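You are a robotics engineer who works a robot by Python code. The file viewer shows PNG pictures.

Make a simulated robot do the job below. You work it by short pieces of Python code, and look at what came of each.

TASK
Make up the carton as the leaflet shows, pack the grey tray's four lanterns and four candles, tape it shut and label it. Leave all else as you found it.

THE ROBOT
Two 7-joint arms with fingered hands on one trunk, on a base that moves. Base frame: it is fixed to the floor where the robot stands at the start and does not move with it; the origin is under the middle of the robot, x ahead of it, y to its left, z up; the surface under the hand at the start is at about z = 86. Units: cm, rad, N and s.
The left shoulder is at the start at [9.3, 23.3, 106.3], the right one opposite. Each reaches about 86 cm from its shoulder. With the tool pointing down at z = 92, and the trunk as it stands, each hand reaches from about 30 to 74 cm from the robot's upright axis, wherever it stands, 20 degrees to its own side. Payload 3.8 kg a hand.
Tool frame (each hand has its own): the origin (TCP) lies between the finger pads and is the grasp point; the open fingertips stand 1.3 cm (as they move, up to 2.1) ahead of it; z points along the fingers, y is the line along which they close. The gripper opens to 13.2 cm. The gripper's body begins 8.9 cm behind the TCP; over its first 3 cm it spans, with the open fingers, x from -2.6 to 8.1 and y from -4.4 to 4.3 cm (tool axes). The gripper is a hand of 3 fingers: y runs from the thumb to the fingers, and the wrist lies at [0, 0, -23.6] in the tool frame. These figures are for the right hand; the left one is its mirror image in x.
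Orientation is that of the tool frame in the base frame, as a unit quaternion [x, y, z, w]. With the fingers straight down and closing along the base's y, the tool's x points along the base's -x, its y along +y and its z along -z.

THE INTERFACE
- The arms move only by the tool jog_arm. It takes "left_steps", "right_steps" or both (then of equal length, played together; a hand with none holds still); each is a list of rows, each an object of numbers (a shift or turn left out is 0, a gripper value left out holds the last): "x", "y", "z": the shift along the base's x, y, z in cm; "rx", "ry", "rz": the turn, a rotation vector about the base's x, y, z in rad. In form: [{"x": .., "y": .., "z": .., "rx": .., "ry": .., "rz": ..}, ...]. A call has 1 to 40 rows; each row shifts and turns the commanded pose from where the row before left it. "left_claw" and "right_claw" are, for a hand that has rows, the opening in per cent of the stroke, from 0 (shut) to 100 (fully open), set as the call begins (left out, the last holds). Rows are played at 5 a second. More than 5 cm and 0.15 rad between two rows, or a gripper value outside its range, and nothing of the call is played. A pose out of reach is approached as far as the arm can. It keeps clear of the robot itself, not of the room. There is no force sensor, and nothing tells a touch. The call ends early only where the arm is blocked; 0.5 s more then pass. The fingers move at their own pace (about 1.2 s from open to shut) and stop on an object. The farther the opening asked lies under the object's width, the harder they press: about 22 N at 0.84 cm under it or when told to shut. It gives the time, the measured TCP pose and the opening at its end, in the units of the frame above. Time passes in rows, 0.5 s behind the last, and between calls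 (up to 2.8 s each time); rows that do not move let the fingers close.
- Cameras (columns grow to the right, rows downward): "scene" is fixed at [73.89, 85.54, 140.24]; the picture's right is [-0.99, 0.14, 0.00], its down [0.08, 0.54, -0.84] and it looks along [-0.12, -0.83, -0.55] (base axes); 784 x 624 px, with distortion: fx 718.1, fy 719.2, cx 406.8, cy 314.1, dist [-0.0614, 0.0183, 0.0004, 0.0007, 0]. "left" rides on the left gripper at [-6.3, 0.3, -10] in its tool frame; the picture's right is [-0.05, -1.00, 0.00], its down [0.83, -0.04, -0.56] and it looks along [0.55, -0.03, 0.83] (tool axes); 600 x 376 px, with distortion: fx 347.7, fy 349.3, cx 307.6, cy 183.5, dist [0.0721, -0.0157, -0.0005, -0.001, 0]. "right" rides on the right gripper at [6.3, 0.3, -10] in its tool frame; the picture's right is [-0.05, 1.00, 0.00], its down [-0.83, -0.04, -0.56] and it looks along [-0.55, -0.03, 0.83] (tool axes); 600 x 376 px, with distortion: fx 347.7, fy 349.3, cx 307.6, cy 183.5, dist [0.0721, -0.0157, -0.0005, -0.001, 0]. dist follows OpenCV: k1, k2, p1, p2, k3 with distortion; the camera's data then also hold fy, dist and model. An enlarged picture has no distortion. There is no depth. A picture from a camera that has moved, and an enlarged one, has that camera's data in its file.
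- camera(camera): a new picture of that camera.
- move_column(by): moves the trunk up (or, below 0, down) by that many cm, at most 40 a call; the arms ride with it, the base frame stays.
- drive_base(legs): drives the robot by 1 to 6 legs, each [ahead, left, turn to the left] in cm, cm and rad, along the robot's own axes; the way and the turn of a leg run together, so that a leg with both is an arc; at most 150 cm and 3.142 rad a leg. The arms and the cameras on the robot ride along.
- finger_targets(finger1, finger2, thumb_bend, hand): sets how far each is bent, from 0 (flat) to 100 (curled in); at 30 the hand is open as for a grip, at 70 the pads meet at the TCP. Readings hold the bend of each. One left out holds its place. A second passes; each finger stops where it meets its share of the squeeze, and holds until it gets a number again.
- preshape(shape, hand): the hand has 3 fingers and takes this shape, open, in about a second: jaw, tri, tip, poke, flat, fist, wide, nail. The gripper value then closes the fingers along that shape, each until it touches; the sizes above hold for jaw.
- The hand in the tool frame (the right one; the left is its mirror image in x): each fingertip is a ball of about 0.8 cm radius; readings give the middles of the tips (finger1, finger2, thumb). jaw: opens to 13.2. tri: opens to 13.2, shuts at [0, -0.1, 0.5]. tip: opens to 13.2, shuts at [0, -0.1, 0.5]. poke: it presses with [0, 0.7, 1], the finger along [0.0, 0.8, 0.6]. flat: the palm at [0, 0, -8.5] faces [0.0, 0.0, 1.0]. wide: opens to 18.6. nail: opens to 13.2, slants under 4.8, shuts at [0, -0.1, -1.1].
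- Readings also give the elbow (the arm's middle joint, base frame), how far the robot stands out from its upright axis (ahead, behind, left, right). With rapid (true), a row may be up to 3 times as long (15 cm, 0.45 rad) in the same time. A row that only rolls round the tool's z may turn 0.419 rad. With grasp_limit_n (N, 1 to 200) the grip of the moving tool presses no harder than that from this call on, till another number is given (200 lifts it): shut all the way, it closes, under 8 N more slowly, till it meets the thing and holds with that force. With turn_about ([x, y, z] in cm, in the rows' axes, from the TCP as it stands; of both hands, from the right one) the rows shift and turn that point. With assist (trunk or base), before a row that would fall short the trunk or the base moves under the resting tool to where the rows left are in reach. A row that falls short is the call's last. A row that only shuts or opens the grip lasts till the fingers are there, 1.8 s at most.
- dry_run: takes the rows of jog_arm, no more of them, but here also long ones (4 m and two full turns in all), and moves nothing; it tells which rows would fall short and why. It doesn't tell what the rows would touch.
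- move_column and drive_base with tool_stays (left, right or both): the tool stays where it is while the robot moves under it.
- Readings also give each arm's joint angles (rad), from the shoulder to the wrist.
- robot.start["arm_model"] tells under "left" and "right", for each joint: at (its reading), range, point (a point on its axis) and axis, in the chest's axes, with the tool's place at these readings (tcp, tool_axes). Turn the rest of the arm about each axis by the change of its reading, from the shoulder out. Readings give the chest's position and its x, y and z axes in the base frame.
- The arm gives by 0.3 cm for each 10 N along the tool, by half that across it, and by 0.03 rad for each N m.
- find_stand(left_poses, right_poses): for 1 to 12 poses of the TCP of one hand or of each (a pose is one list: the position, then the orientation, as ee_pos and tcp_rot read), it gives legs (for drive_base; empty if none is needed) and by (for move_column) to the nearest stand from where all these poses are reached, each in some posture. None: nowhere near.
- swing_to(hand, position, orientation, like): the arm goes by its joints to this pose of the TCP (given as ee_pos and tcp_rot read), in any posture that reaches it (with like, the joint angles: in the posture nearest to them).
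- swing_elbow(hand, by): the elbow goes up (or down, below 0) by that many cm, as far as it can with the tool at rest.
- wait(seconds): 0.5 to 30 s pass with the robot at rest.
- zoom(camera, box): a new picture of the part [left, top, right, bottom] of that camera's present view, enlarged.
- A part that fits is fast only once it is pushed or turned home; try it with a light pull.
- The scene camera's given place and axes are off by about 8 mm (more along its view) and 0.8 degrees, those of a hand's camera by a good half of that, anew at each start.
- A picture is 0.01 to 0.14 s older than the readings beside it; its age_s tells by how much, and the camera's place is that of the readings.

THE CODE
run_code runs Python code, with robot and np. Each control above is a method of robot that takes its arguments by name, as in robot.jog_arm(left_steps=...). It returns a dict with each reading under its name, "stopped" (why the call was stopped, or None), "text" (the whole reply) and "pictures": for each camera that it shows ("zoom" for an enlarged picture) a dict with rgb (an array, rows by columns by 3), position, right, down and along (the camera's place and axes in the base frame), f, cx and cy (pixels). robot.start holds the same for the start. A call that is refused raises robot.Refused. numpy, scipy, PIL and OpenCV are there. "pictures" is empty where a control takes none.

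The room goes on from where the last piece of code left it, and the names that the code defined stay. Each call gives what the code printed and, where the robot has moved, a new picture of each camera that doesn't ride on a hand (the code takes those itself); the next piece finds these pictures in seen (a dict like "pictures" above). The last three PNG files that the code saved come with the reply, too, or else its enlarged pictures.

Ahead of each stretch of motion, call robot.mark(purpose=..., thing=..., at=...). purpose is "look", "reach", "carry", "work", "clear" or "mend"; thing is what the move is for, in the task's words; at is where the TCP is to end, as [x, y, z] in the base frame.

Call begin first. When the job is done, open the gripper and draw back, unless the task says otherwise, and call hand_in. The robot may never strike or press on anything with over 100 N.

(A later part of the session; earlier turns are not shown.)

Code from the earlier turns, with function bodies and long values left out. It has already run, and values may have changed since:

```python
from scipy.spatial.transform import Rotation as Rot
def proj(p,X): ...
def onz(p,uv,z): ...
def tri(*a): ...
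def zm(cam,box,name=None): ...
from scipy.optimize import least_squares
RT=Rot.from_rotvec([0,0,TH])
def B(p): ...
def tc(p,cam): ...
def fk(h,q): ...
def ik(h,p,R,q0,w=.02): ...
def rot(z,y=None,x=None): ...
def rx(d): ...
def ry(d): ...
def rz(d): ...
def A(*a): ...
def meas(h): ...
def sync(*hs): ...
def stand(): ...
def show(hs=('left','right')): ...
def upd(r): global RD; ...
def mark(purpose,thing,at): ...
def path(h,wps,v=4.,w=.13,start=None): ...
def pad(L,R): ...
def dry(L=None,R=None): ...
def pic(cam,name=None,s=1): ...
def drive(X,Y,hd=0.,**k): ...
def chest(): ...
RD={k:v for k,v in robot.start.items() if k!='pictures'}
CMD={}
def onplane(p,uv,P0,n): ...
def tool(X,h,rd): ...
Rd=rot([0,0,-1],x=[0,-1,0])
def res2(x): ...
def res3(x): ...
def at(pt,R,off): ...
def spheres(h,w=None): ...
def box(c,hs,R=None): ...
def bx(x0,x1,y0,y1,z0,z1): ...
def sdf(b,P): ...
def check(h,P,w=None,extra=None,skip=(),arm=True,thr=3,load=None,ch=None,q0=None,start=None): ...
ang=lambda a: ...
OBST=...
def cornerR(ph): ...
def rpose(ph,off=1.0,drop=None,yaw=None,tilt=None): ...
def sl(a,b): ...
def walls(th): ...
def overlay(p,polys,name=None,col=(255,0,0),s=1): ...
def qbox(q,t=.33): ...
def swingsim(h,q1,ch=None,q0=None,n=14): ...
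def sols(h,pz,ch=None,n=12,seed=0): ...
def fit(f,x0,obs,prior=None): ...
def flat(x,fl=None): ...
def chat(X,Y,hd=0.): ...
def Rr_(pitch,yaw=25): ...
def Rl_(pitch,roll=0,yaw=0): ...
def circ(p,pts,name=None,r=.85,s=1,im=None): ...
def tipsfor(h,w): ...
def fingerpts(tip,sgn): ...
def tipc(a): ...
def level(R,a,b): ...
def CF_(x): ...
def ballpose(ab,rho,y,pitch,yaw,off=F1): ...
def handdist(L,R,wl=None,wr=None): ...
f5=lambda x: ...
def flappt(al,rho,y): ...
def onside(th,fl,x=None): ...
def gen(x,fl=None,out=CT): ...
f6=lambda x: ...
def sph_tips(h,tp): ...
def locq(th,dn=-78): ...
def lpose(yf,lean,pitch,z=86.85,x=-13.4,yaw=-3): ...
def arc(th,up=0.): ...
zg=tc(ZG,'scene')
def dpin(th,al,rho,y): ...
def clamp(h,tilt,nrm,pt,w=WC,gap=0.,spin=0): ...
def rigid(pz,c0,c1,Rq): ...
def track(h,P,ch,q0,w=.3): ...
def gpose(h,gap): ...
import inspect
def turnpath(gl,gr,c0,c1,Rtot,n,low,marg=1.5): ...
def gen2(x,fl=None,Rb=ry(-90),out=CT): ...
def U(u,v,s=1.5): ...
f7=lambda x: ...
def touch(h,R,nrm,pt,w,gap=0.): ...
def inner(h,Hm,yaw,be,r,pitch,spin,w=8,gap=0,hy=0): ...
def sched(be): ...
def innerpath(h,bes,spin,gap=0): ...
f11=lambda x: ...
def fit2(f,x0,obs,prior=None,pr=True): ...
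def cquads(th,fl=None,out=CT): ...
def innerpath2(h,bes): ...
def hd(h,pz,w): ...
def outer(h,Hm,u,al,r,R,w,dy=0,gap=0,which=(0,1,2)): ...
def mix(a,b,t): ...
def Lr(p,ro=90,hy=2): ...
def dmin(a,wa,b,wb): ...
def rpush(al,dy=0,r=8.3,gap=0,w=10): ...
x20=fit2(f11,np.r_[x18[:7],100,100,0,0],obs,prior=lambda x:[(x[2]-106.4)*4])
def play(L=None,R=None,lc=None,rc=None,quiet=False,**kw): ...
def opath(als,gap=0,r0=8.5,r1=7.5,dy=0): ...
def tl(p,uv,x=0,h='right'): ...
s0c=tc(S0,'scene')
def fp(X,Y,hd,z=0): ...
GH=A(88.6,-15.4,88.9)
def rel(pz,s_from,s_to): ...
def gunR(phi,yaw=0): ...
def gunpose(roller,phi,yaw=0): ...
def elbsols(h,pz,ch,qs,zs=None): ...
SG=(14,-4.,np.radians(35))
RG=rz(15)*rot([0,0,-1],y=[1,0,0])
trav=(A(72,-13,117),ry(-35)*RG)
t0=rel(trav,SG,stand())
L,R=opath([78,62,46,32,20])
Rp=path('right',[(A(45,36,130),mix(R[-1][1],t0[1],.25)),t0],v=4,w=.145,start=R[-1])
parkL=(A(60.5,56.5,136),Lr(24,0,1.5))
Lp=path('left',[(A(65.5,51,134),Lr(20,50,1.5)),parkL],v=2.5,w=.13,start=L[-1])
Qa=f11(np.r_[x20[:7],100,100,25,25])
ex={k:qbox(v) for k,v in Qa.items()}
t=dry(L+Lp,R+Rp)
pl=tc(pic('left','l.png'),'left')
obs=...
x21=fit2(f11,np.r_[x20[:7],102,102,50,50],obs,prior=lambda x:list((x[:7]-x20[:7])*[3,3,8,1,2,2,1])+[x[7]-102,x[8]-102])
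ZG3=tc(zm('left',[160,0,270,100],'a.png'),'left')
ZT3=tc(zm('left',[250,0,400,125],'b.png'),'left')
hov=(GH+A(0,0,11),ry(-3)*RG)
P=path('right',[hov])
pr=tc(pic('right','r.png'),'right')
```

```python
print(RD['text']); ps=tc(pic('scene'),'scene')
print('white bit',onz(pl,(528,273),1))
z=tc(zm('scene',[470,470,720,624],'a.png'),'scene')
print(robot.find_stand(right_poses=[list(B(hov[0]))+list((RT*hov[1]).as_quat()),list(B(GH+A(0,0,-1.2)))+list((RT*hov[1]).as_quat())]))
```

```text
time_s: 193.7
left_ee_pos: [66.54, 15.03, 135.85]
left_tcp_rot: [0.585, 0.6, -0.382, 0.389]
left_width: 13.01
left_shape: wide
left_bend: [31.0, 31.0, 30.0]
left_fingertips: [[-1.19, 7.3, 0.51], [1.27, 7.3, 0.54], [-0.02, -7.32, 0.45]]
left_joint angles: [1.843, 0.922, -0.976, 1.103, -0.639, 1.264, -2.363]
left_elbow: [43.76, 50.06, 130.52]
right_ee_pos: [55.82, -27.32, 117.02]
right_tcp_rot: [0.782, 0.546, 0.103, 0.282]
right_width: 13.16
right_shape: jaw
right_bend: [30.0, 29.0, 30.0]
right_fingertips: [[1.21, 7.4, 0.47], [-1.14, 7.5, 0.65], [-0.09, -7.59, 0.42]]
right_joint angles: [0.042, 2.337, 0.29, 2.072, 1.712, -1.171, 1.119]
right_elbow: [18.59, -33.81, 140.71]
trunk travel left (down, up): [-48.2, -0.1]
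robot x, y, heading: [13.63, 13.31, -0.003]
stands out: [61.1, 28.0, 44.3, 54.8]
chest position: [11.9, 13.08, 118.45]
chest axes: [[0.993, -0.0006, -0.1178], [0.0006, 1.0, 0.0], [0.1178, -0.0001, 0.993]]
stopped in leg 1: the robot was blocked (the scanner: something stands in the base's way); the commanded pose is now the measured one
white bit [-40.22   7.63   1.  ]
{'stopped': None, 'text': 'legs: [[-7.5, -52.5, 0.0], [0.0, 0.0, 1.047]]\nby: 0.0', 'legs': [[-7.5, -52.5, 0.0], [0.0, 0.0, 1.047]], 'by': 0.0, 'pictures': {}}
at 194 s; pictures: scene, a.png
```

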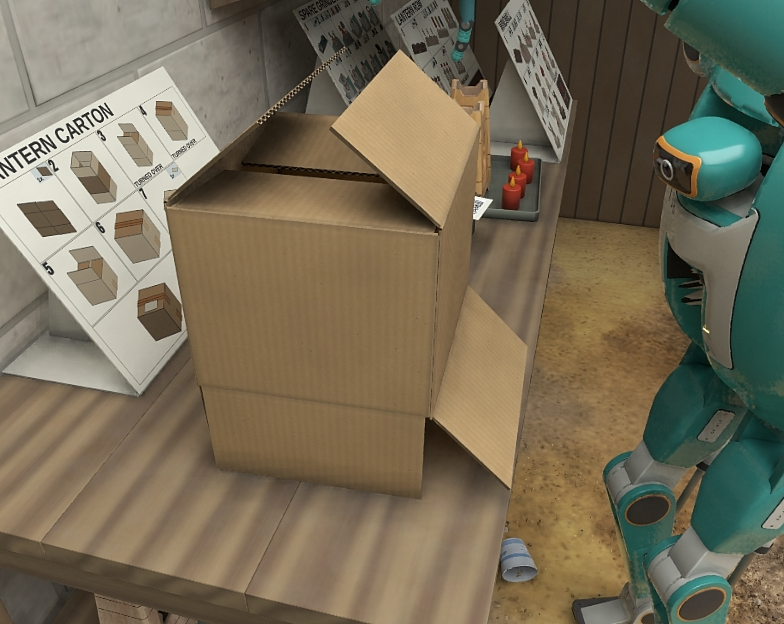

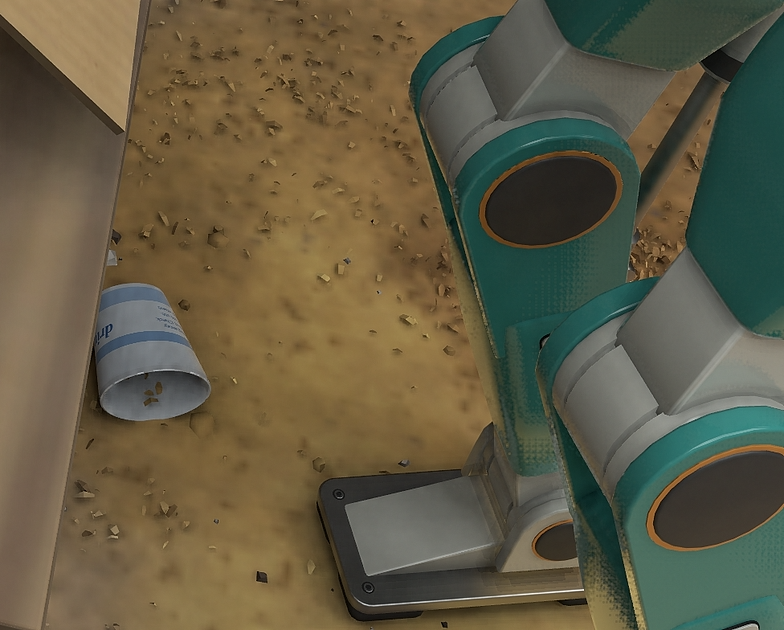

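```python
print(robot.start['stands out'])
c1=np.array(onz(z,(155,393),4.2)).reshape(3); c2=np.array(onz(z,(130,300),3.)).reshape(3); print(c1,c2,np.linalg.norm(c1-z['position'])*57/z['f'],np.linalg.norm(c2-z['position'])*35/z['f'])
ax=(c1-c2)[:2]/np.linalg.norm((c1-c2)[:2]); nn=A(-ax[1],ax[0])
CUP=np.array([c1[:2]+nn*4.3*s for s in(-1,0,1)]+[c2[:2]+nn*3*s for s in(-1,0,1)]); CUP=np.r_[CUP,(CUP[:3]+CUP[3:])/2]
cupd=lambda X,Y: round(float(np.linalg.norm(CUP-A(X,Y),axis=1).min()),1)
print(CUP,cupd(*stand()[:2]),[cupd(*p) for p in[(0,0),(1,3),(1,-10),(8,-21),(7,-21),(13,-29),(15,30),(20.1,-34)]])
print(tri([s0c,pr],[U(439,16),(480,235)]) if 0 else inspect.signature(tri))
```

```text
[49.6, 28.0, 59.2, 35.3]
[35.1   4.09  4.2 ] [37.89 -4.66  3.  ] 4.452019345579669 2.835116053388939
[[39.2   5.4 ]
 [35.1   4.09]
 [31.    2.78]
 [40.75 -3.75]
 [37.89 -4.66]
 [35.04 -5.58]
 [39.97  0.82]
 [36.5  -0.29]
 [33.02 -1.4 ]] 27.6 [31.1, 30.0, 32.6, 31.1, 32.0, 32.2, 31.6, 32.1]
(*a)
at 194 s; pictures: none, as the robot has not moved
```

```python
print(tri((s0c,U(439,16)),(pr,(480,235))),tri((s0c,U(585,25)),(pr,(358,308))))
print('third',onz(s0c,U(843,243),86),onz(ps,(562,160),86),onz(ps,(493,147),86))
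ZG4=tc(zm('right',[280,0,410,170],'a.png'),'right')
print('hub',tri((zg,U(396,228,1.3)),(ZG3,(250,82))), 'lantern tops',tri((s0c,U(553,157)),(ZT3,(124,24))))
```

```text
(array([ 94.26, -32.34, 112.19]), [0.53, 0.53]) (array([ 73.26, -30.63, 112.21]), [0.92, 0.92])
third [ 38.65 -33.95  86.  ] [ 38.68 -34.97  86.  ] [ 53.46 -38.54  86.  ]
hub (array([ 87.92, -14.79,  92.34]), [0.4, 0.4]) lantern tops (array([ 70.03,  -3.37, 104.51]), [0.14, 0.14])
at 194 s; pictures: a.png
```

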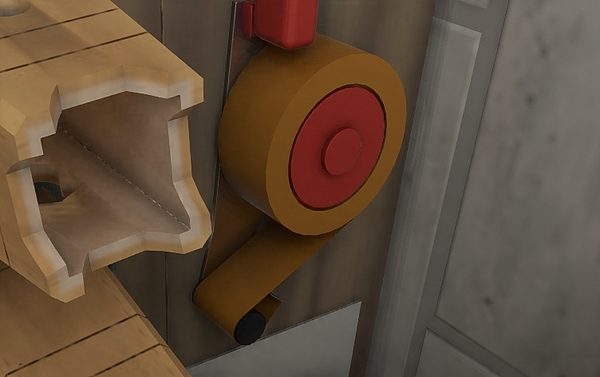

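```python
for i,(xf,yl) in enumerate([(80,-31.5),(59,-31),(38.6,-33.5)]):
    OBST['leaf%d'%i]=box([xf+7.15,yl-21,99.1],[.4,21,15],ry(28.6))
print(OBST['lanterns'],OBST['gun'])
OBST['lanterns']=bx(49,73.5,-31,-1,86,104.6)
SG=(8,-21.,np.radians(65)); chG=chat(*SG); GH=A(88.2,-15.1,88.9)
trav=(A(82,-14,120),ry(-45)*RG); t0=rel(trav,SG,stand()); print(t0[0])
c,Rc=chest(); q1,e=ik('right',Rc.T@(t0[0]-c),Rc.T@t0[1].as_matrix(),np.array([1.2,1.25,-.8,1.6,1.6,-1.2,.6]),w=.02); print(q1,e,c+Rc@fk('right',q1)[2][3])
SW=swingsim('right',q1,n=9); print(np.array([p for p,R in SW])); check('right',SW,13.2,arm=False,thr=6)
hov=(GH+A(0,0,11),ry(-3)*RG); P=path('right',[(A(87,-15,108),ry(-12)*RG),hov,(GH+A(0,0,-1.2),ry(-3)*RG)],start=trav)
Qs=track('right',[trav]+P,chG,q1); print(Qs[-1]); check('right',P,13.2,ch=chG,q0=q1,start=trav,thr=6)
route=[(1.2,3,35),(1.5,-9,50),(8,-21,65)]
for X,Y,hdg in route:
    s=(X,Y,np.radians(hdg)); pz=rel(t0,stand(),s); pq=rel(CMD['left'],stand(),s); print(cupd(X,Y),pz[0],pq[0],chat(*s)[0]+chat(*s)[1]@fk('right',q1)[2][3])
```

```text
(array([ 61.5 , -17.75,  94.95]), array([11.5 , 13.25,  9.05]), Rotation.from_matrix(array([[1., 0., 0.],
                            [0., 1., 0.],
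                            [0., 0., 1.]]))) (array([ 88.5 , -15.5 ,  88.95]), array([ 8.5 , 16.5 ,  3.05]), Rotation.from_matrix(array([[1., 0., 0.],
                            [0., 1., 0.],
                            [0., 0., 1.]])))
[ 66.47 -27.94 120.  ]
[ 1.04  2.06 -0.72  1.87  1.27 -1.51  1.11] 8.603605759292988e-05 [ 28.87 -31.78 132.51]
[[ 62.07  -4.32 117.01]
 [ 63.35  -8.2  118.67]
 [ 64.25 -11.95 119.91]
 [ 64.88 -15.49 120.71]
 [ 65.31 -18.73 121.11]
 [ 65.63 -21.62 121.15]
 [ 65.9  -24.13 120.91]
 [ 66.17 -26.23 120.49]
 [ 66.46 -27.94 120.  ]]
right 9 rows; ik err 0.00 q [ 0.04  2.34  0.29  2.07  1.71 -1.17  1.12] {}
right err 0.00 maxstep 0.18 q5 [1.31 1.59] q6 [-1.46 -1.36] min|q6| 1.36 q7 [1.12 0.47] elb [ 56.45 -42.42 133.77] [ 62.99 -32.33 116.1 ]
[ 0.71  1.45 -0.72  0.89  1.59 -1.36  0.47]
right 12 rows; ik err 0.00 q [ 0.9   1.51 -1.14  0.9   1.82 -1.25  0.45] {'table': (0.15, 11, 16), 'lanterns': (5.65, 4, 16), 'gun': (-3.26, 11, 1), 'wall': (4.48, 11, 8), 'leaf1': (1.55, 11, 38)}
29.8 [ 68.79 -27.94 120.  ] [ 43.46  34.88 135.85] [ 33.03 -40.17 132.51]
31.8 [ 74.79 -21.39 120.  ] [ 34.07  32.73 135.85] [ 43.42 -42.46 132.51]
31.1 [ 82. -14. 120.] [ 28.66  27.74 135.85] [ 57.15 -42.47 132.51]
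at 194 s; pictures: none, as the robot has not moved
```

```python
SG=(6.5,-18.,np.radians(65)); chG=chat(*SG)
trav=(A(90,-12,122),ry(-42)*RG); t0=rel(trav,SG,stand()); print(t0[0])
q1,e=ik('right',Rc.T@(t0[0]-c),Rc.T@t0[1].as_matrix(),np.array([1.5,1.4,-1.1,1.2,1.6,-1.2,.8]),w=.03); print(q1,e,c+Rc@fk('right',q1)[2][3])
SW=swingsim('right',q1,n=9); print(np.array([p for p,R in SW])); check('right',SW,13.2,arm=False,thr=6)
print(np.array([c+Rc@fk('right',np.array(RD['right_joint angles'])*(1-t)+q1*t)[2][3] for t in np.linspace(0,1,5)]))
def legs(route):
    s=stand(); out=[]
    for X,Y,hdg in route:
        hd_=np.radians(hdg); d=A(X-s[0],Y-s[1]); dt=hd_-s[2]; c_,sn=np.cos(-s[2]),np.sin(-s[2]); d=A(c_*d[0]-sn*d[1],sn*d[0]+c_*d[1])
        if abs(dt)>1e-4: d=np.linalg.solve(np.array([[np.sin(dt),-(1-np.cos(dt))],[1-np.cos(dt),np.sin(dt)]])/dt,d)
        out.append([float(d[0]),float(d[1]),float(dt)]); s=(X,Y,hd_)
    return out
def sweep(lg,n=8):
    s=np.array(stand(),float); out=[]
    for a,b,t in lg:
        for i in range(n):
            m=s[2]+t/n/2; s=s+A((a*np.cos(m)-b*np.sin(m))/n,(a*np.sin(m)+b*np.cos(m))/n,t/n); out.append(s.copy())
    return out
lg=legs([(6.5,-18,65)]); print(lg,[cupd(*s[:2]) for s in sweep(lg)])
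lg=legs([(0,0,44),(6.5,-18,65)]); print(lg,[cupd(*s[:2]) for s in sweep(lg)])
check('right',[rel(t0,stand(),s) for s in sweep(lg)],13.2,arm=False,thr=8,start=t0)
```

```text
[ 72.72 -35.16 122.  ]
[ 1.5   1.89 -1.11  1.42  1.21 -1.49  0.75] 5.451659150448291e-05 [ 33.55 -30.8  130.08]
[[ 62.07  -4.32 117.01]
 [ 64.82  -9.79 120.44]
 [ 66.71 -15.3  122.78]
 [ 68.03 -20.47 123.96]
 [ 69.05 -25.   124.15]
 [ 69.97 -28.72 123.65]
 [ 70.89 -31.58 122.86]
 [ 71.82 -33.67 122.18]
 [ 72.72 -35.16 122.  ]]
right 9 rows; ik err 0.00 q [ 0.04  2.34  0.29  2.07  1.71 -1.17  1.12] {}
[[ 30.19 -24.25 140.86]
 [ 28.09 -28.29 138.07]
 [ 28.27 -30.9  134.45]
 [ 30.4  -31.71 131.41]
 [ 33.55 -30.8  130.08]]
[[-25.811056735218433, -25.564617858138934, 0.7514640137963142]] [27.1, 26.9, 27.0, 27.5, 28.3, 29.3, 30.4, 31.1]
[[-15.991442722338492, -10.569856019661588, 0.38494487087750495], [-10.940645939270919, -15.832877455408438, 0.36651914291880927]] [27.8, 28.0, 28.3, 28.7, 29.2, 29.8, 30.4, 31.1, 31.0, 30.9, 30.9, 31.0, 31.2, 31.3, 31.3, 31.1]
right 16 rows; ik err 0.00 q [ 0.04  2.34  0.29  2.07  1.71 -1.17  1.12] {'wall': (4.27, 15, 8), 'leaf1': (4.11, 3, 16)}
at 194 s; pictures: none, as the robot has not moved
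```

```python
def swing(h,pz,like=None):
    k=dict(hand=h,position=[float(v) for v in B(pz[0])],orientation=[float(v) for v in (RT*pz[1]).as_quat()])
    if like is not None: k['like']=[float(v) for v in like]
    r=upd(robot.swing_to(**k)); CMD[h]=pz; show([h]); sync(h); return r
mark('reach','tape gun',trav[0])
swing('right',t0,q1)
lg=legs([(-.5,3,43),(6.5,-18,65)]); print([cupd(*s[:2]) for s in sweep(lg)])
assert np.linalg.norm(meas('right')[0]-t0[0])<1
r=upd(robot.drive_base(legs=lg)); sync(); show()
pr=tc(pic('right','r.png',1.5),'right')
```

```text
t 195.1 stopped stopped (right hand): the arm was blocked; the commanded pose is now the measured one stand [ 7.61 17.51  0.39]
right [ 63.57  -6.31 118.63] err [-9.15 28.85 -3.37] rerr [-2.76  2.16 24.56] w 13.09 q [ 0.05  2.43  0.23  2.06  1.63 -1.18  1.21] elb [ 29.2  -22.08 142.7 ]
[28.0, 28.3, 28.7, 29.2, 29.7, 30.3, 30.9, 31.5, 31.2, 31.0, 30.9, 30.9, 31.0, 31.3, 31.2, 31.1]
Traceback (most recent call last):
  File "code144", line 8, in <module>
    assert np.linalg.norm(meas('right')[0]-t0[0])<1
           ^^^^^^^^^^^^^^^^^^^^^^^^^^^^^^^^^^^^^^^^
AssertionError
at 195 s; pictures: scene
```

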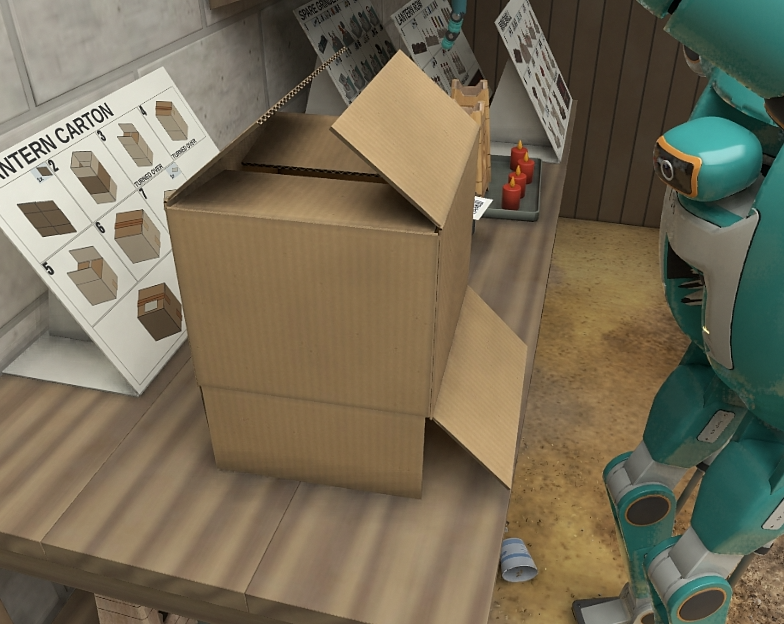

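```python
print(RD['text']); pic('left','l.png',1.5); pic('right','r.png',1.5); print(stand())
```

```text
time_s: 195.1
left_ee_pos: [66.75, 15.35, 135.74]
left_tcp_rot: [0.584, 0.601, -0.382, 0.389]
left_width: 13.01
left_shape: wide
left_bend: [31.0, 31.0, 30.0]
left_fingertips: [[-1.19, 7.3, 0.51], [1.27, 7.3, 0.54], [-0.02, -7.32, 0.45]]
left_joint angles: [1.84, 0.918, -0.976, 1.1, -0.641, 1.264, -2.368]
left_elbow: [43.75, 50.02, 130.59]
right_ee_pos: [56.52, -29.78, 118.63]
right_tcp_rot: [0.785, 0.507, 0.078, 0.347]
right_width: 13.09
right_shape: jaw
right_bend: [30.0, 31.0, 30.0]
right_fingertips: [[1.21, 7.4, 0.47], [-1.23, 7.33, 0.46], [-0.09, -7.59, 0.42]]
right_joint angles: [0.051, 2.428, 0.229, 2.063, 1.627, -1.175, 1.213]
right_elbow: [18.74, -31.45, 142.7]
trunk travel left (down, up): [-48.1, 0.0]
robot x, y, heading: [13.64, 13.36, -0.001]
stands out: [61.3, 28.0, 44.4, 52.4]
chest position: [11.84, 13.46, 118.31]
chest axes: [[0.9931, 0.0008, -0.1176], [-0.0011, 1.0, -0.002], [0.1176, 0.0021, 0.9931]]
stopped (right hand): the arm was blocked; the commanded pose is now the measured one
[ 7.61 17.51  0.39]
at 195 s; pictures: l.png, r.png
```

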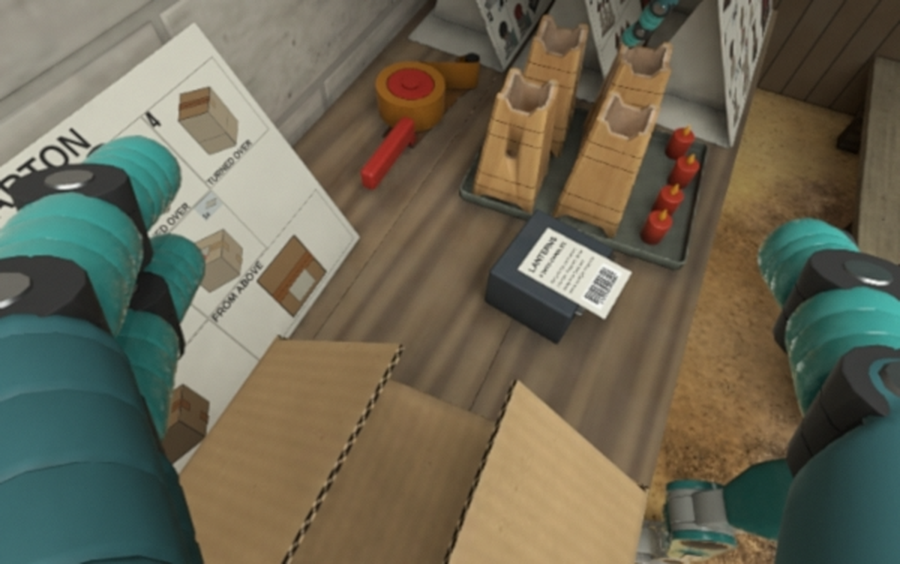

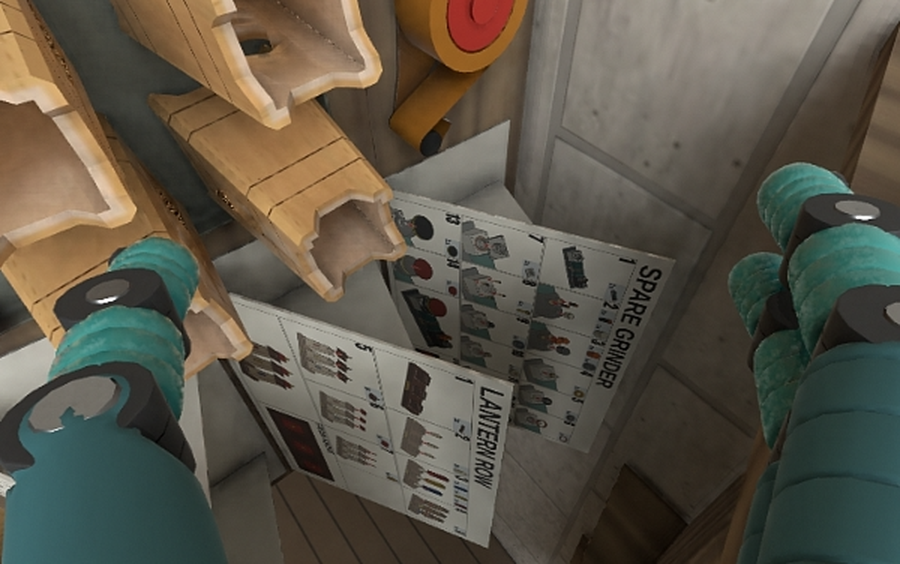

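```python
pL0,RL0=CMD['left']; wr=pL0-RL0.apply([0,0,23.6]); Rn=Lr(-20,0,-6); look=(wr+A(0,0,-4)+Rn.apply([0,0,23.6]),Rn)
L=path('left',[look],v=4,w=.145); R=path('right',[(CMD['right'][0]+A(-1.5,4,-1.5),None)],v=1.5)
t=dry(L,R); assert 'every row' in t
mark('look','right elbow',look[0])
play(L,R); print(RD['chest position'])
LK=tc(pic('left','l.png',1.8),'left')
```

```text
every row is in reach
left fingertips at the last pose, as now bent (base frame): [[62.2, 13.8, 150.7], [61.8, 13.0, 148.4], [49.0, 20.4, 149.6]]
right fingertips at the last pose, as now bent (base frame): [[62.8, -27.1, 121.3], [61.6, -29.1, 121.7], [51.2, -24.1, 112.4]]
t 197.7 stopped None stand [ 7.57 17.12  0.39]
left [ 45.42  37.04 149.45] err [ 0.3   0.32 -0.03] rerr [ 0.1   0.43 -0.18] w 13.01 q [ 1.58  0.78 -0.53  1.2  -0.1   1.23 -2.51] elb [ 24.41  62.86 122.9 ]
right [ 62.09  -2.77 117.22] err [ 0.02 -0.46  0.09] rerr [2.68 0.6  0.63] w 13.05 q [-0.07  2.41  0.41  2.1   1.62 -1.22  1.33] elb [ 31.16 -21.54 142.03]
[11.86, 13.17, 118.25]
at 198 s; pictures: scene, l.png
```

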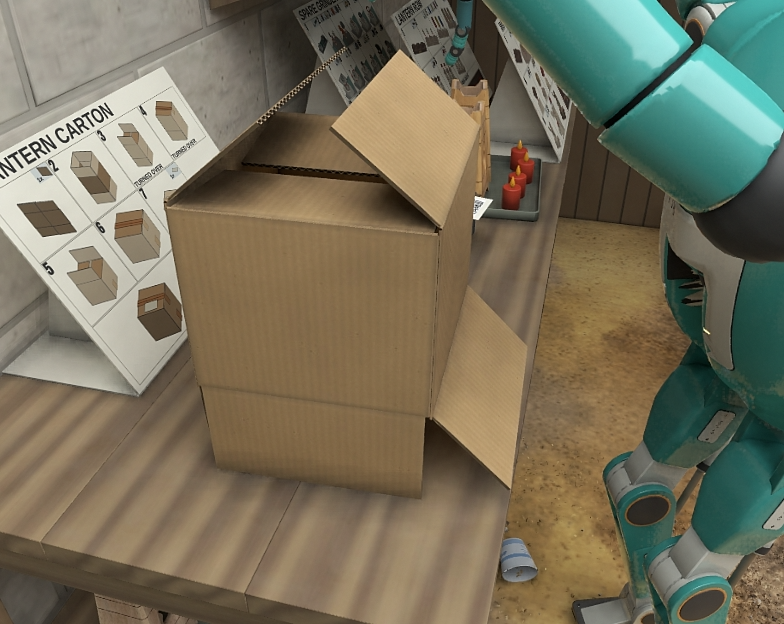

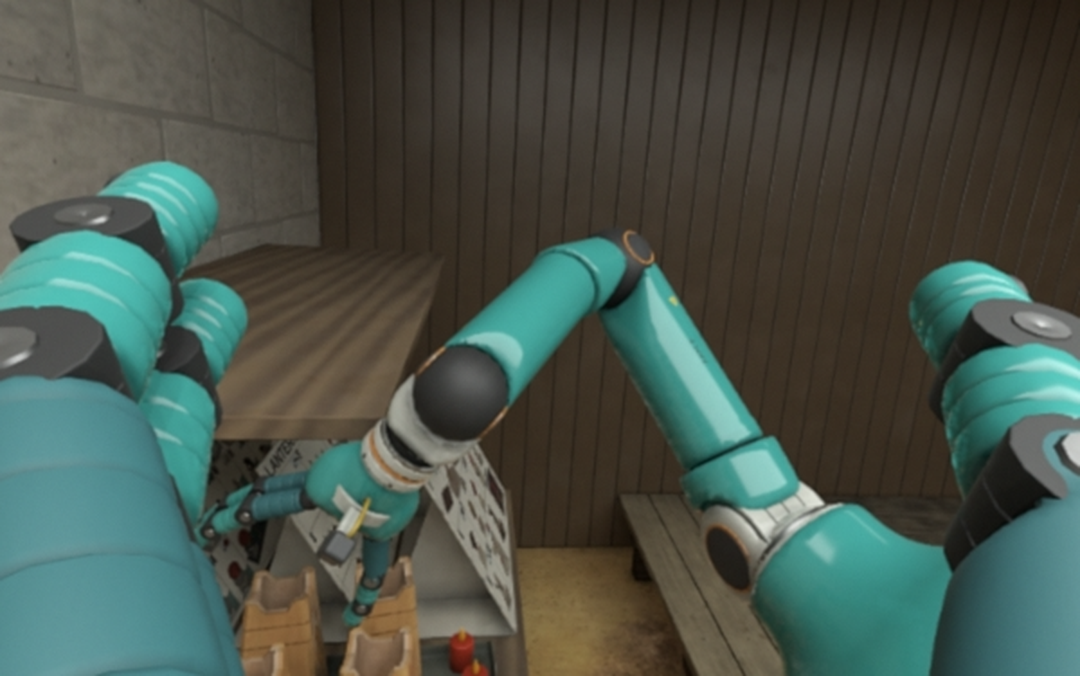

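```python
print(RD['text'])
ps=tc(pic('scene'),'scene'); pr=tc(pic('right','r.png',1.5),'right')
zs_=tc(zm('scene',[180,0,330,60],'a.png'),'scene'); zl=tc(zm('left',[110,120,330,290],'b.png'),'left')
w=A(101,0,0); ex_=A(1,0,0)
print('far wall corner top',onplane(LK,U(268,245,1.8),w,ex_),'scene bottom at wall',onplane(ps,(210,11),w,ex_))
for zt in(122,126,130,134):
    print(zt,[np.array(onz(LK,U(*uv,1.8),zt)).round(1) for uv in[(268,245),(443,257),(405,365),(220,418),(370,419)]])
c,Rc=chest(); print(np.round([c+Rc@p for p in fk('right',np.array(RD['right_joint angles']))[2]],1))
```

```text
time_s: 197.7
left_ee_pos: [56.02, 17.22, 149.45]
left_tcp_rot: [-0.491, -0.297, 0.704, -0.418]
left_width: 13.01
left_shape: wide
left_bend: [31.0, 31.0, 30.0]
left_fingertips: [[-1.19, 7.3, 0.51], [1.27, 7.3, 0.54], [-0.02, -7.32, 0.45]]
left_joint angles: [1.583, 0.78, -0.525, 1.197, -0.096, 1.225, -2.506]
left_elbow: [46.28, 49.04, 122.9]
right_ee_pos: [56.48, -25.94, 117.22]
right_tcp_rot: [0.79, 0.508, 0.095, 0.33]
right_width: 13.05
right_shape: jaw
right_bend: [30.0, 30.0, 31.0]
right_fingertips: [[1.21, 7.4, 0.47], [-1.1, 7.42, 0.55], [-0.05, -7.36, 0.37]]
right_joint angles: [-0.07, 2.412, 0.41, 2.103, 1.62, -1.216, 1.328]
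right_elbow: [20.76, -31.69, 142.03]
left joints allow a turn about the tool's z of: [0.873, -6.109]
right joints allow a turn about the tool's z of: [1.571, -4.189]
trunk travel left (down, up): [-48.1, 0.0]
robot x, y, heading: [13.46, 13.01, 0.003]
stands out: [58.6, 28.0, 43.7, 52.8]
chest position: [11.86, 13.17, 118.25]
chest axes: [[0.9926, 0.0018, -0.1213], [-0.0018, 1.0, 0.0], [0.1213, 0.0002, 0.9926]]
far wall corner top [ 101.   -134.5   128.41] scene bottom at wall [101.   -11.19 116.23]
122 [array([ 115.7, -184.4,  122. ]), array([  55.9, -179. ,  122. ]), array([ 56.3, -48.1, 122. ]), array([ 74.8, -25.6, 122. ]), array([ 58.2, -25.7, 122. ])]
126 [array([ 106.5, -153.3,  126. ]), array([  54.7, -148.6,  126. ]), array([ 55. , -35.2, 126. ]), array([ 71.1, -15.7, 126. ]), array([ 56.7, -15.7, 126. ])]
130 [array([  97.3, -122.1,  130. ]), array([  53.6, -118.1,  130. ]), array([ 53.8, -22.2, 130. ]), array([ 67.4,  -5.7, 130. ]), array([ 55.2,  -5.8, 130. ])]
134 [array([ 88.2, -90.9, 134. ]), array([ 52.4, -87.7, 134. ]), array([ 52.6,  -9.3, 134. ]), array([ 63.7,   4.2, 134. ]), array([ 53.7,   4.1, 134. ])]
[[ 14.4   1.3 118. ]
 [ 16.9  -5.1 118. ]
 [ 20.5 -10.6 125.1]
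 [ 31.1 -21.7 142. ]
 [ 37.9 -14.4 141.2]
 [ 47.7   2.3 135.1]
 [ 51.    1.1 130.9]]
at 198 s; pictures: r.png, a.png, b.png
```

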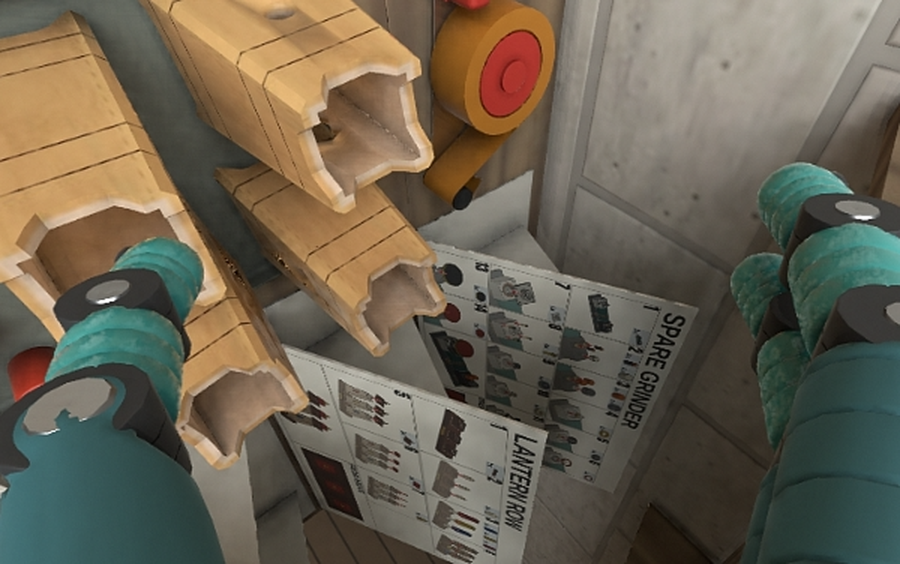

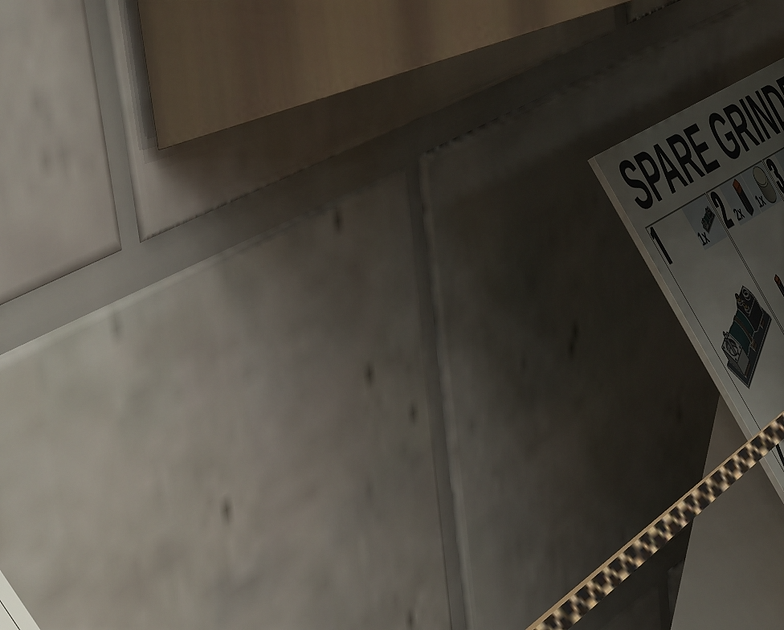

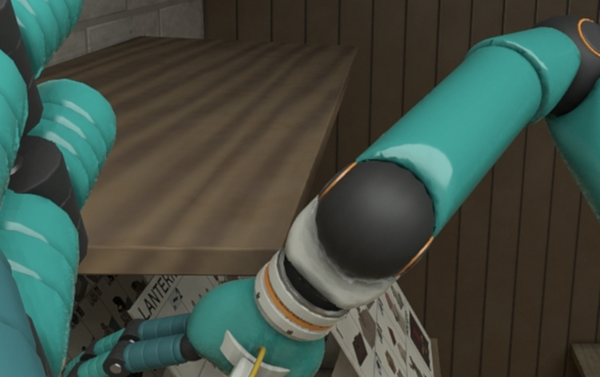

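```python
def fake(pz):
    m=meas('left'); Rq=pz[1]*m[1].inv(); d=dict(LK)
    d['position']=pz[0]+Rq.apply(LK['position']-m[0])
    for k in('right','down','along'): d[k]=Rq.apply(LK[k])
    return d
def LR(p,ro,hy,re): return Rot.from_rotvec(np.radians(re))*rz(hy)*rx(-(90-p))*rz(180+ro)*Rd
old=[(fake((A(65.25,47.47,130.46),LR(21.42,81.6,2,[-.15,-3.41,.47]))),(435,74),(421,75)),
     (fake((A(62.65,46.74,125.17),LR(28.03,90,1.47,[-.24,-.22,.46]))),(496,85),(481,82)),
     (fake((A(61.75,46.3,121.92),LR(32,90,1.47,[-.13,-.02,.22]))),(550,89),(534,84))]
def res(x):
    X,Y,zt,th=x; o=[]
    for p,a,b in old: o+=list(proj(p,A(X,Y,zt))[0]-a)+list(proj(p,A(X,Y,zt-th))[0]-b)
    for uv,zz in(((220,418),zt),((370,419),zt),((220,440),zt-th),((360,440),zt-th)):
        o.append((np.array(onz(LK,U(*uv,1.8),zz)).reshape(3)[1]-Y)*3)
    o.append((np.array(onz(LK,U(405,365,1.8),zt)).reshape(3)[0]-X)*5)
    return np.array(o)
s=least_squares(res,[54,-8,129,2.3]); print(s.x,s.fun.round(1))
```

```text
[ 54.98  -4.86 130.48   1.99] [-2.1  0.  -0.9 -0.4 -2.1  0.7 -1.3  1.2  0.6  0.1  0.2  2.1  0.9  0.7  0.7  0.5 -6.5]
at 198 s; pictures: none, as the robot has not moved
```

```python
OBST['shelf']=bx(54,101,-130,-4.4,128.2,130.7); OBST['bracket']=bx(72,101,-14,-9,116,128.5)
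print([np.array(onplane(zs_,uv,A(0,-9.5,0),A(0,1,0))).round(1) for uv in[(158,148),(630,2)]],[np.array(onplane(zs_,uv,A(0,-12,0),A(0,1,0))).round(1) for uv in[(158,148),(630,2)]])
R=path('right',[(CMD['right'][0]+A(-2,5,-1),None,2),(A(58,13,112),None)],v=3)
L=path('left',[(pL0,RL0)],v=4,w=.145)
check('right',R,13.2,thr=6); t=dry(L,R); assert 'every row' in t
mark('mend','right arm clear of the shelf',R[-1][0])
play(L,R); print(RD['chest position'],RD['robot x, y, heading'])
def fs(Lp=None,Rp=None):
    k={}
    for n,P in(('left_poses',Lp),('right_poses',Rp)):
        if P: k[n]=[[float(v) for v in np.r_[B(p),(RT*R).as_quat()]] for p,R in P]
    r=robot.find_stand(**k)
    if r.get('legs') is None: print('none',r['text']); return
    s=sweep(r['legs'],20)[-1] if r['legs'] else np.array(stand()); print('stand',s[:2].round(1),np.degrees(s[2]).round(0),'by',r['by'],'cup',cupd(*s[:2]))
Rf=rot([1,0,0],x=[0,0,1])
for X in(92,98,104,110): fs([(A(X,24,118),rot([1,0,0],x=[0,0,-1]))],[(A(X,-24,118),Rf)])
fs(None,[(GH+A(0,0,-1.2),ry(-3)*RG)])
```

```text
[array([100. ,  -9.5, 116.8]), array([ 83.1,  -9.5, 122. ])] [array([101.4, -12. , 116.3]), array([ 84.1, -12. , 121.6])]
right 7 rows; ik err 2.56 q [-1.09  2.56  1.57  2.09  1.35 -1.66  1.68] {'shelf': (1.74, 0, 35)}
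right hand would fall short: row 7 (row 7: joint 2 at its end (1 is at the shoulder); short by 2.5 cm and 0.0 rad; another posture of the arm reaches the last pose; with assist the robot looks for a place from which the rows are in reach)
left fingertips at the last pose, as now bent (base frame): [[74.0, 14.5, 136.6], [73.9, 15.5, 134.4], [59.3, 14.6, 135.7]]
right fingertips at the last pose, as now bent (base frame): [[64.8, -11.3, 116.2], [63.6, -13.4, 116.7], [53.2, -8.4, 107.4]]
Traceback (most recent call last):
  File "code149", line 5, in <module>
    check('right',R,13.2,thr=6); t=dry(L,R); assert 'every row' in t
                                                    ^^^^^^^^^^^^^^^^
AssertionError
at 198 s; pictures: scene
```

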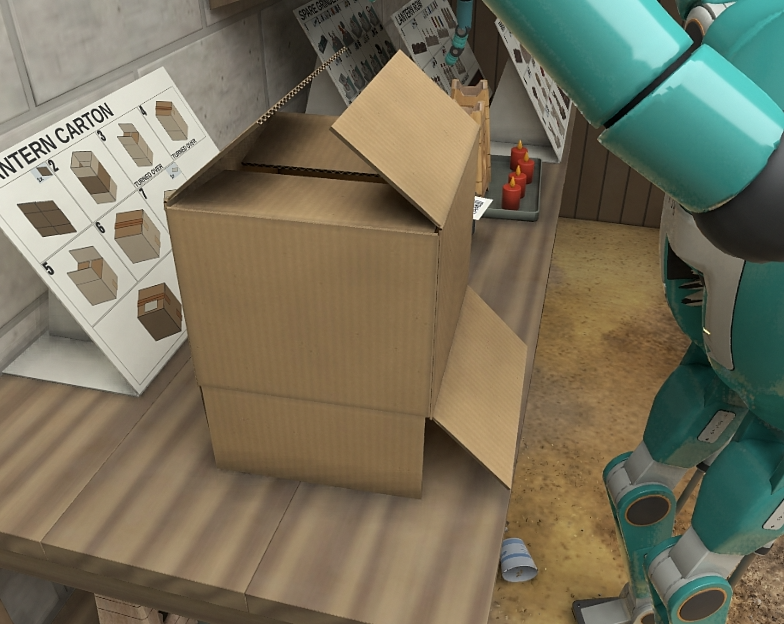

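```python
ang=np.degrees(np.arctan(.31)); OBST['bracket']=box(A(80,-10.3,122.8)+ry(ang).apply([0,0,5]),[22,1.8,5],ry(ang))
print(sdf(OBST['bracket'],np.array([[100,-10,116.6],[83.5,-10,121.7],[70,-10,126]])))
def fs(Lp=None,Rp=None):
    k={}
    for n,P in(('left_poses',Lp),('right_poses',Rp)):
        if P: k[n]=[[float(v) for v in np.r_[B(p),(RT*R).as_quat()]] for p,R in P]
    r=robot.find_stand(**k)
    if r.get('legs') is None: print('none',r['text']); return
    s=sweep(r['legs'],20)[-1] if r['legs'] else np.array(stand()); print('stand',s[:2].round(1),np.degrees(s[2]).round(0),'by',r['by'],'cup',cupd(*s[:2]))
Rf=rot([1,0,0],x=[0,0,1])
for Y in(0,40):
  for X in(92,98,104,110,116): print(X,Y,end=' ');fs([(A(X,Y+24,118),rot([1,0,0],x=[0,0,-1]))],[(A(X,Y-24,118),Rf)])
fs(None,[(GH+A(0,0,-1.2),ry(-3)*RG)]);fs(None,[(GH+A(0,0,-1.2),ry(-12)*RG)]);fs(None,[(A(85.5,-3,88),ry(-3)*RG)])
```

```text
[-0.    0.01 -0.1 ]
92 0 stand [18.6 29.7] 7.0 by -10.0 cup 29.7
98 0 none legs: None
by: None
104 0 none legs: None
by: None
110 0 none legs: None
by: None
116 0 none legs: None
by: None
92 40 stand [18.6 29.7] 7.0 by -10.0 cup 29.7
98 40 stand [19.9 46.5] 7.0 by -10.0 cup 45.0
104 40 stand [19.9 46.5] 7.0 by -10.0 cup 45.0
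110 40 none legs: None
by: None
116 40 none legs: None
by: None
stand [25.5 32.6] 52.0 by 0.0 cup 30.1
stand [25.5 32.6] 37.0 by 0.0 cup 30.1
stand [18.6 29.7] 37.0 by -10.0 cup 29.7
at 198 s; pictures: scene
```

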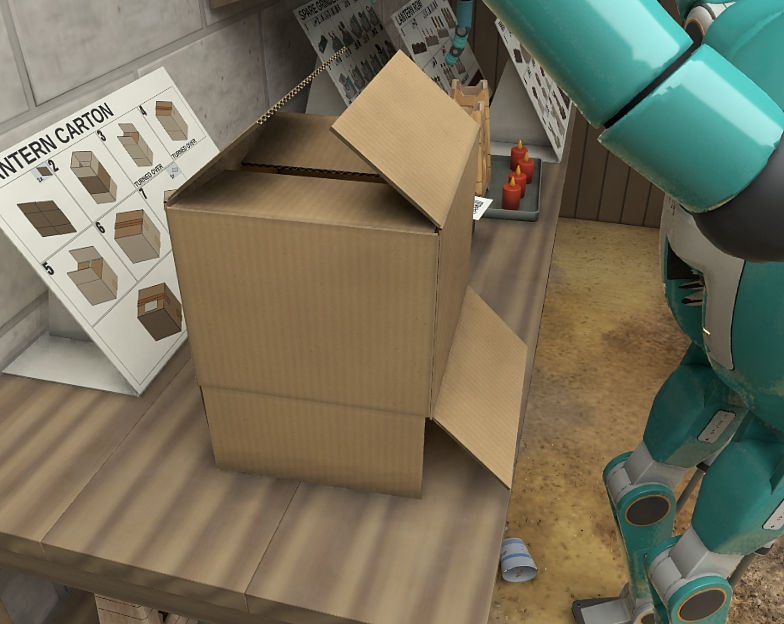

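```python
s=stand(); Rs=rz(np.degrees(s[2])); nrm=Rs.apply([0,1,0])
ps=tc(pic('scene'),'scene')
for uv in[(655,160),(661,230),(668,290),(690,345),(603,470)]:
    for off in(0,-10): 
        X=np.array(onplane(ps,uv,A(s[0],s[1],0)+nrm*off,nrm)).reshape(3); print(uv,off,Rs.inv().apply(X-A(s[0],s[1],0)),end='  ')
    print()
RG=rz(8)*rot([0,0,-1],y=[1,0,0])
SF=(22.5,31.5,np.radians(24)); chF=chat(*SF)
P1=(A(63,6,100.5),ry(-8)*RG); c,Rc=chest()
def postures(h,pz,ch,seeds,n=40):
    c,Rc=ch; g=np.random.default_rng(0); out=[]
    for i in range(n):
        q0=np.array(seeds)+g.normal(size=7)*[.4,.3,.5,.1,.4,.2,.4]; q,e=ik(h,Rc.T@(pz[0]-c),Rc.T@pz[1].as_matrix(),q0,w=.05)
        if e<.05: out.append((c+Rc@fk(h,q)[2][3],q))
    out.sort(key=lambda t:t[0][2]); return out
o=postures('right',P1,chest(),[.9,1.3,-.9,1.5,1.6,-1.5,.7])
for e,q in o[::4]: print(e,q)
e,q1=min(o,key=lambda t:abs(t[0][2]-116)); print('pick',e,q1)
off=(CMD['right'][0]+A(-5,6,-2),CMD['right'][1]); qo=track('right',path('right',[off],v=2),chest(),RD['right_joint angles'])[-1]
SW=swingsim('right',q1,q0=qo,n=9); print(np.array([p for p,R in SW])); print(np.array([c+Rc@fk('right',qo*(1-t)+q1*t)[2][3] for t in np.linspace(0,1,5)]))
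check('right',SW,13.2,arm=False,thr=8,start=off)
```

```text
(655, 160) 0 [ 21.03  -0.   110.19]  (655, 160) -10 [ 15.61 -10.   106.01]  
(661, 230) 0 [ 18.37   0.   100.99]  (661, 230) -10 [ 12.58 -10.    95.55]  
(668, 290) 0 [15.5   0.   92.08]  (668, 290) -10 [  9.32 -10.    85.43]  
(690, 345) 0 [10.14 -0.   82.68]  (690, 345) -10 [  3.23 -10.    74.75]  
(603, 470) 0 [19.01 -0.   59.63]  (603, 470) -10 [ 13.32 -10.    48.56]  
[ 46.96 -18.23 111.86] [ 0.99  1.07 -0.45  1.83  1.27 -1.95  1.  ]
[ 46.84 -19.86 116.14] [ 1.1   1.2  -0.67  1.83  1.4  -1.79  1.04]
[ 46.8  -20.06 116.93] [ 1.12  1.22 -0.71  1.83  1.42 -1.76  1.04]
[ 46.7  -20.36 118.39] [ 1.18  1.26 -0.8   1.84  1.45 -1.71  1.05]
[ 46.64 -20.48 119.15] [ 1.21  1.27 -0.84  1.84  1.47 -1.68  1.06]
[ 46.54 -20.61 120.31] [ 1.26  1.3  -0.92  1.84  1.5  -1.64  1.06]
[ 46.46 -20.67 121.09] [ 1.29  1.31 -0.97  1.84  1.52 -1.61  1.06]
[ 46.33 -20.7  122.41] [ 1.36  1.34 -1.06  1.84  1.55 -1.56  1.06]
[ 46.15 -20.66 123.96] [ 1.44  1.36 -1.18  1.85  1.58 -1.5   1.06]
[ 45.94 -20.5  125.59] [ 1.54  1.38 -1.31  1.85  1.61 -1.45  1.06]
pick [ 46.84 -19.86 116.14] [ 1.1   1.2  -0.67  1.83  1.4  -1.79  1.04]
right err 0.00 maxstep 0.05 q5 [1.5  1.57] q6 [-1.46 -1.46] min|q6| 1.46 q7 [1.4  1.61] elb [ 34.92 -22.37 138.55] [ 35.61 -18.3  140.78]
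[[ 57.07   3.69 115.13]
 [ 59.55  -3.27 117.87]
 [ 60.79  -9.14 118.06]
 [ 61.56 -12.88 115.92]
 [ 62.31 -13.82 112.25]
 [ 63.1  -11.82 108.1 ]
 [ 63.69  -7.27 104.41]
 [ 63.72  -0.99 101.81]
 [ 63.     6.   100.5 ]]
[[ 35.61 -18.3  140.78]
 [ 31.9  -27.47 136.06]
 [ 33.21 -31.7  127.11]
 [ 39.32 -29.02 119.02]
 [ 46.84 -19.86 116.14]]
right 9 rows; ik err 0.00 q [-0.07  2.41  0.41  2.1   1.62 -1.22  1.33] {'printer': (4.5, 8, 16), 'label': (4.5, 8, 16), 'lanterns': (-3.64, 7, 16), 'shelf': (-5.61, 6, 32), 'bracket': (-1.99, 6, 32)}
at 198 s; pictures: none, as the robot has not moved
```

```python
S1=(8.,31.5,np.radians(24))
mark('mend','right arm clear of the shelf',rel(CMD['right'],stand(),S1)[0])
r=drive(*S1); print(RD['chest position'],RD['robot x, y, heading'])
P1=(A(64,19,101),ry(-8)*RG); c,Rc=chest()
o=postures('right',P1,chest(),[.9,1.3,-.9,1.5,1.6,-1.5,.7]); e,q1=min(o,key=lambda t:abs(t[0][2]-118)); print('pick',e,q1)
SW=swingsim('right',q1,n=12); print(np.array([p for p,R in SW]))
exC={k:qbox(v) for k,v in f11(x21).items()}
check('right',SW,13.2,exC,arm=False,thr=9)
qo=np.array(RD['right_joint angles']); print(np.array([c+Rc@fk('right',qo*(1-t)+q1*t)[2][3] for t in np.linspace(0,1,5)]))
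```

```text
t 199.4 stopped None stand [ 8.08 32.18  0.41]
left [ 44.95  52.85 149.42] err [0. 0. 0.] rerr [0. 0. 0.] w 13.01 q [ 1.58  0.78 -0.53  1.2  -0.1   1.23 -2.51] elb [ 23.11  77.62 122.94]
right [ 62.99  13.45 117.21] err [0. 0. 0.] rerr [0. 0. 0.] w 13.05 q [-0.07  2.41  0.41  2.1   1.62 -1.22  1.33] elb [ 32.65  -6.54 141.95]
[17.75, 26.59, 118.29] [19.6, 26.77, 0.028]
pick [ 46.81  -6.71 118.06] [ 1.08  1.31 -0.69  1.85  1.45 -1.73  1.01]
[[ 63.    13.55 117.17]
 [ 63.79   9.91 117.68]
 [ 64.28   6.93 117.24]
 [ 64.61   4.78 115.97]
 [ 64.87   3.61 114.09]
 [ 65.08   3.46 111.83]
 [ 65.26   4.31 109.42]
 [ 65.35   6.07 107.08]
 [ 65.32   8.61 104.96]
 [ 65.1   11.75 103.2 ]
 [ 64.67  15.28 101.87]
 [ 64.    19.   101.  ]]
right 12 rows; ik err 0.00 q [-0.07  2.41  0.41  2.1   1.62 -1.22  1.33] {'printer': (5.87, 10, 16), 'label': (6.58, 10, 16), 'lanterns': (5.4, 7, 8), 'shelf': (5.7, 6, 32), 'B': (8.24, 11, 33)}
[[ 32.61  -6.19 142.11]
 [ 32.19 -13.17 135.93]
 [ 35.11 -15.88 128.12]
 [ 40.62 -13.59 121.44]
 [ 46.81  -6.71 118.06]]
at 199 s; pictures: scene
```

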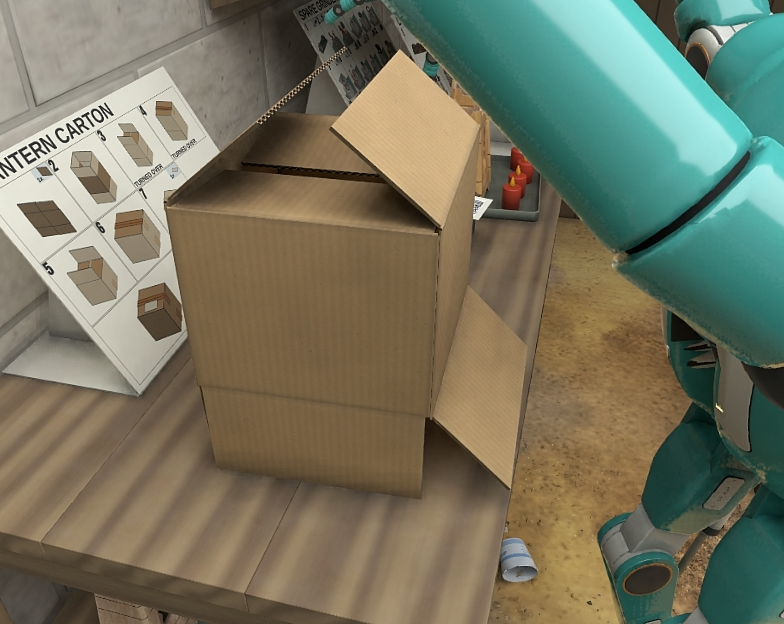

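```python
def armpts(h,q,ch=None):
    c,Rc=ch or chest(); pts=[c+Rc@p for p in fk(h,q)[2]]
    X=[pts[1]+(pts[3]-pts[1])*t for t in np.linspace(0,1,8)]+[pts[3]+(pts[5]-pts[3])*t for t in np.linspace(.1,1,9)]
    return np.array(X),np.array([6.5,6,5.5,5.3,5.2,5.2,5.2,5.5]+[5,4.8,4.6,4.5,4.5,4.5,4.5,4.5,4.7])
def qcheck(h,Qs,w,extra=None,ch=None,thr=6,skip=(),load=None):
    ch=ch or chest(); c,Rc=ch; best={}; S,r=spheres(h,w)
    if load is not None: S=np.r_[S,load[0]];r=np.r_[r,load[1]]
    for i,q in enumerate(Qs):
        X,rr=armpts(h,q,ch); p,R,_,_=fk(h,q); X=np.r_[X,c+(Rc@(p+(R@S.T).T).T).T]; rr=np.r_[rr,r]
        for n,b in {**OBST,**(extra or {})}.items():
            if n in skip: continue
            d=sdf(b,X)-rr; k=d.argmin()
            if n not in best or d[k]<best[n][0]: best[n]=(round(float(d[k]),1),i,int(k))
    print({n:v for n,v in best.items() if v[0]<thr})
for P1 in[(A(64,19,101),ry(-8)*RG),(A(58,22,103),ry(-25)*RG),(A(60,22,106),ry(-40)*RG),(A(52,20,101),ry(-8)*RG)]:
    o=postures('right',P1,chest(),[.9,1.3,-.9,1.5,1.6,-1.5,.7]); e,q1=min(o,key=lambda t:abs(t[0][2]-117)); print('pick',P1[0],e,q1)
    qcheck('right',[qo*(1-t)+q1*t for t in np.linspace(0,1,15)],13.2,exC,thr=8)
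```

```text
pick [ 64.  19. 101.] [ 46.89  -6.51 117.15] [ 1.05  1.28 -0.63  1.85  1.43 -1.76  1.01]
{'printer': (5.9, 13, 33), 'label': (6.5, 12, 33), 'lanterns': (5.4, 9, 25), 'shelf': (0.4, 9, 13), 'bracket': (6.9, 9, 13)}
pick [ 58.  22. 103.] [ 46.59  -6.97 117.16] [ 1.03  1.3  -0.6   2.29  1.23 -1.81  1.38]
{'printer': (6.2, 12, 33), 'label': (6.8, 11, 33), 'lanterns': (7.3, 14, 7), 'shelf': (5.7, 9, 12), 'B': (4.7, 14, 50), 'Bf': (6.0, 14, 50)}
pick [ 60.  22. 106.] [ 46.54  -7.05 117.24] [ 1.03  1.3  -0.6   2.4   0.99 -1.84  1.41]
{'printer': (7.0, 12, 33), 'label': (7.4, 11, 33), 'lanterns': (6.9, 6, 33), 'shelf': (6.8, 9, 12), 'B': (4.7, 14, 50), 'Bf': (5.5, 14, 50), 'D': (7.8, 14, 50), 'Df': (7.6, 14, 50)}
pick [ 52.  20. 101.] [ 45.32  -8.68 116.63] [ 0.93  1.33 -0.5   2.29  1.53 -1.82  1.38]
{'printer': (7.4, 11, 33), 'label': (6.7, 11, 33), 'lanterns': (7.1, 14, 7), 'shelf': (5.7, 8, 13), 'B': (6.5, 14, 50), 'D': (7.7, 14, 50)}
at 199 s; pictures: none, as the robot has not moved
```

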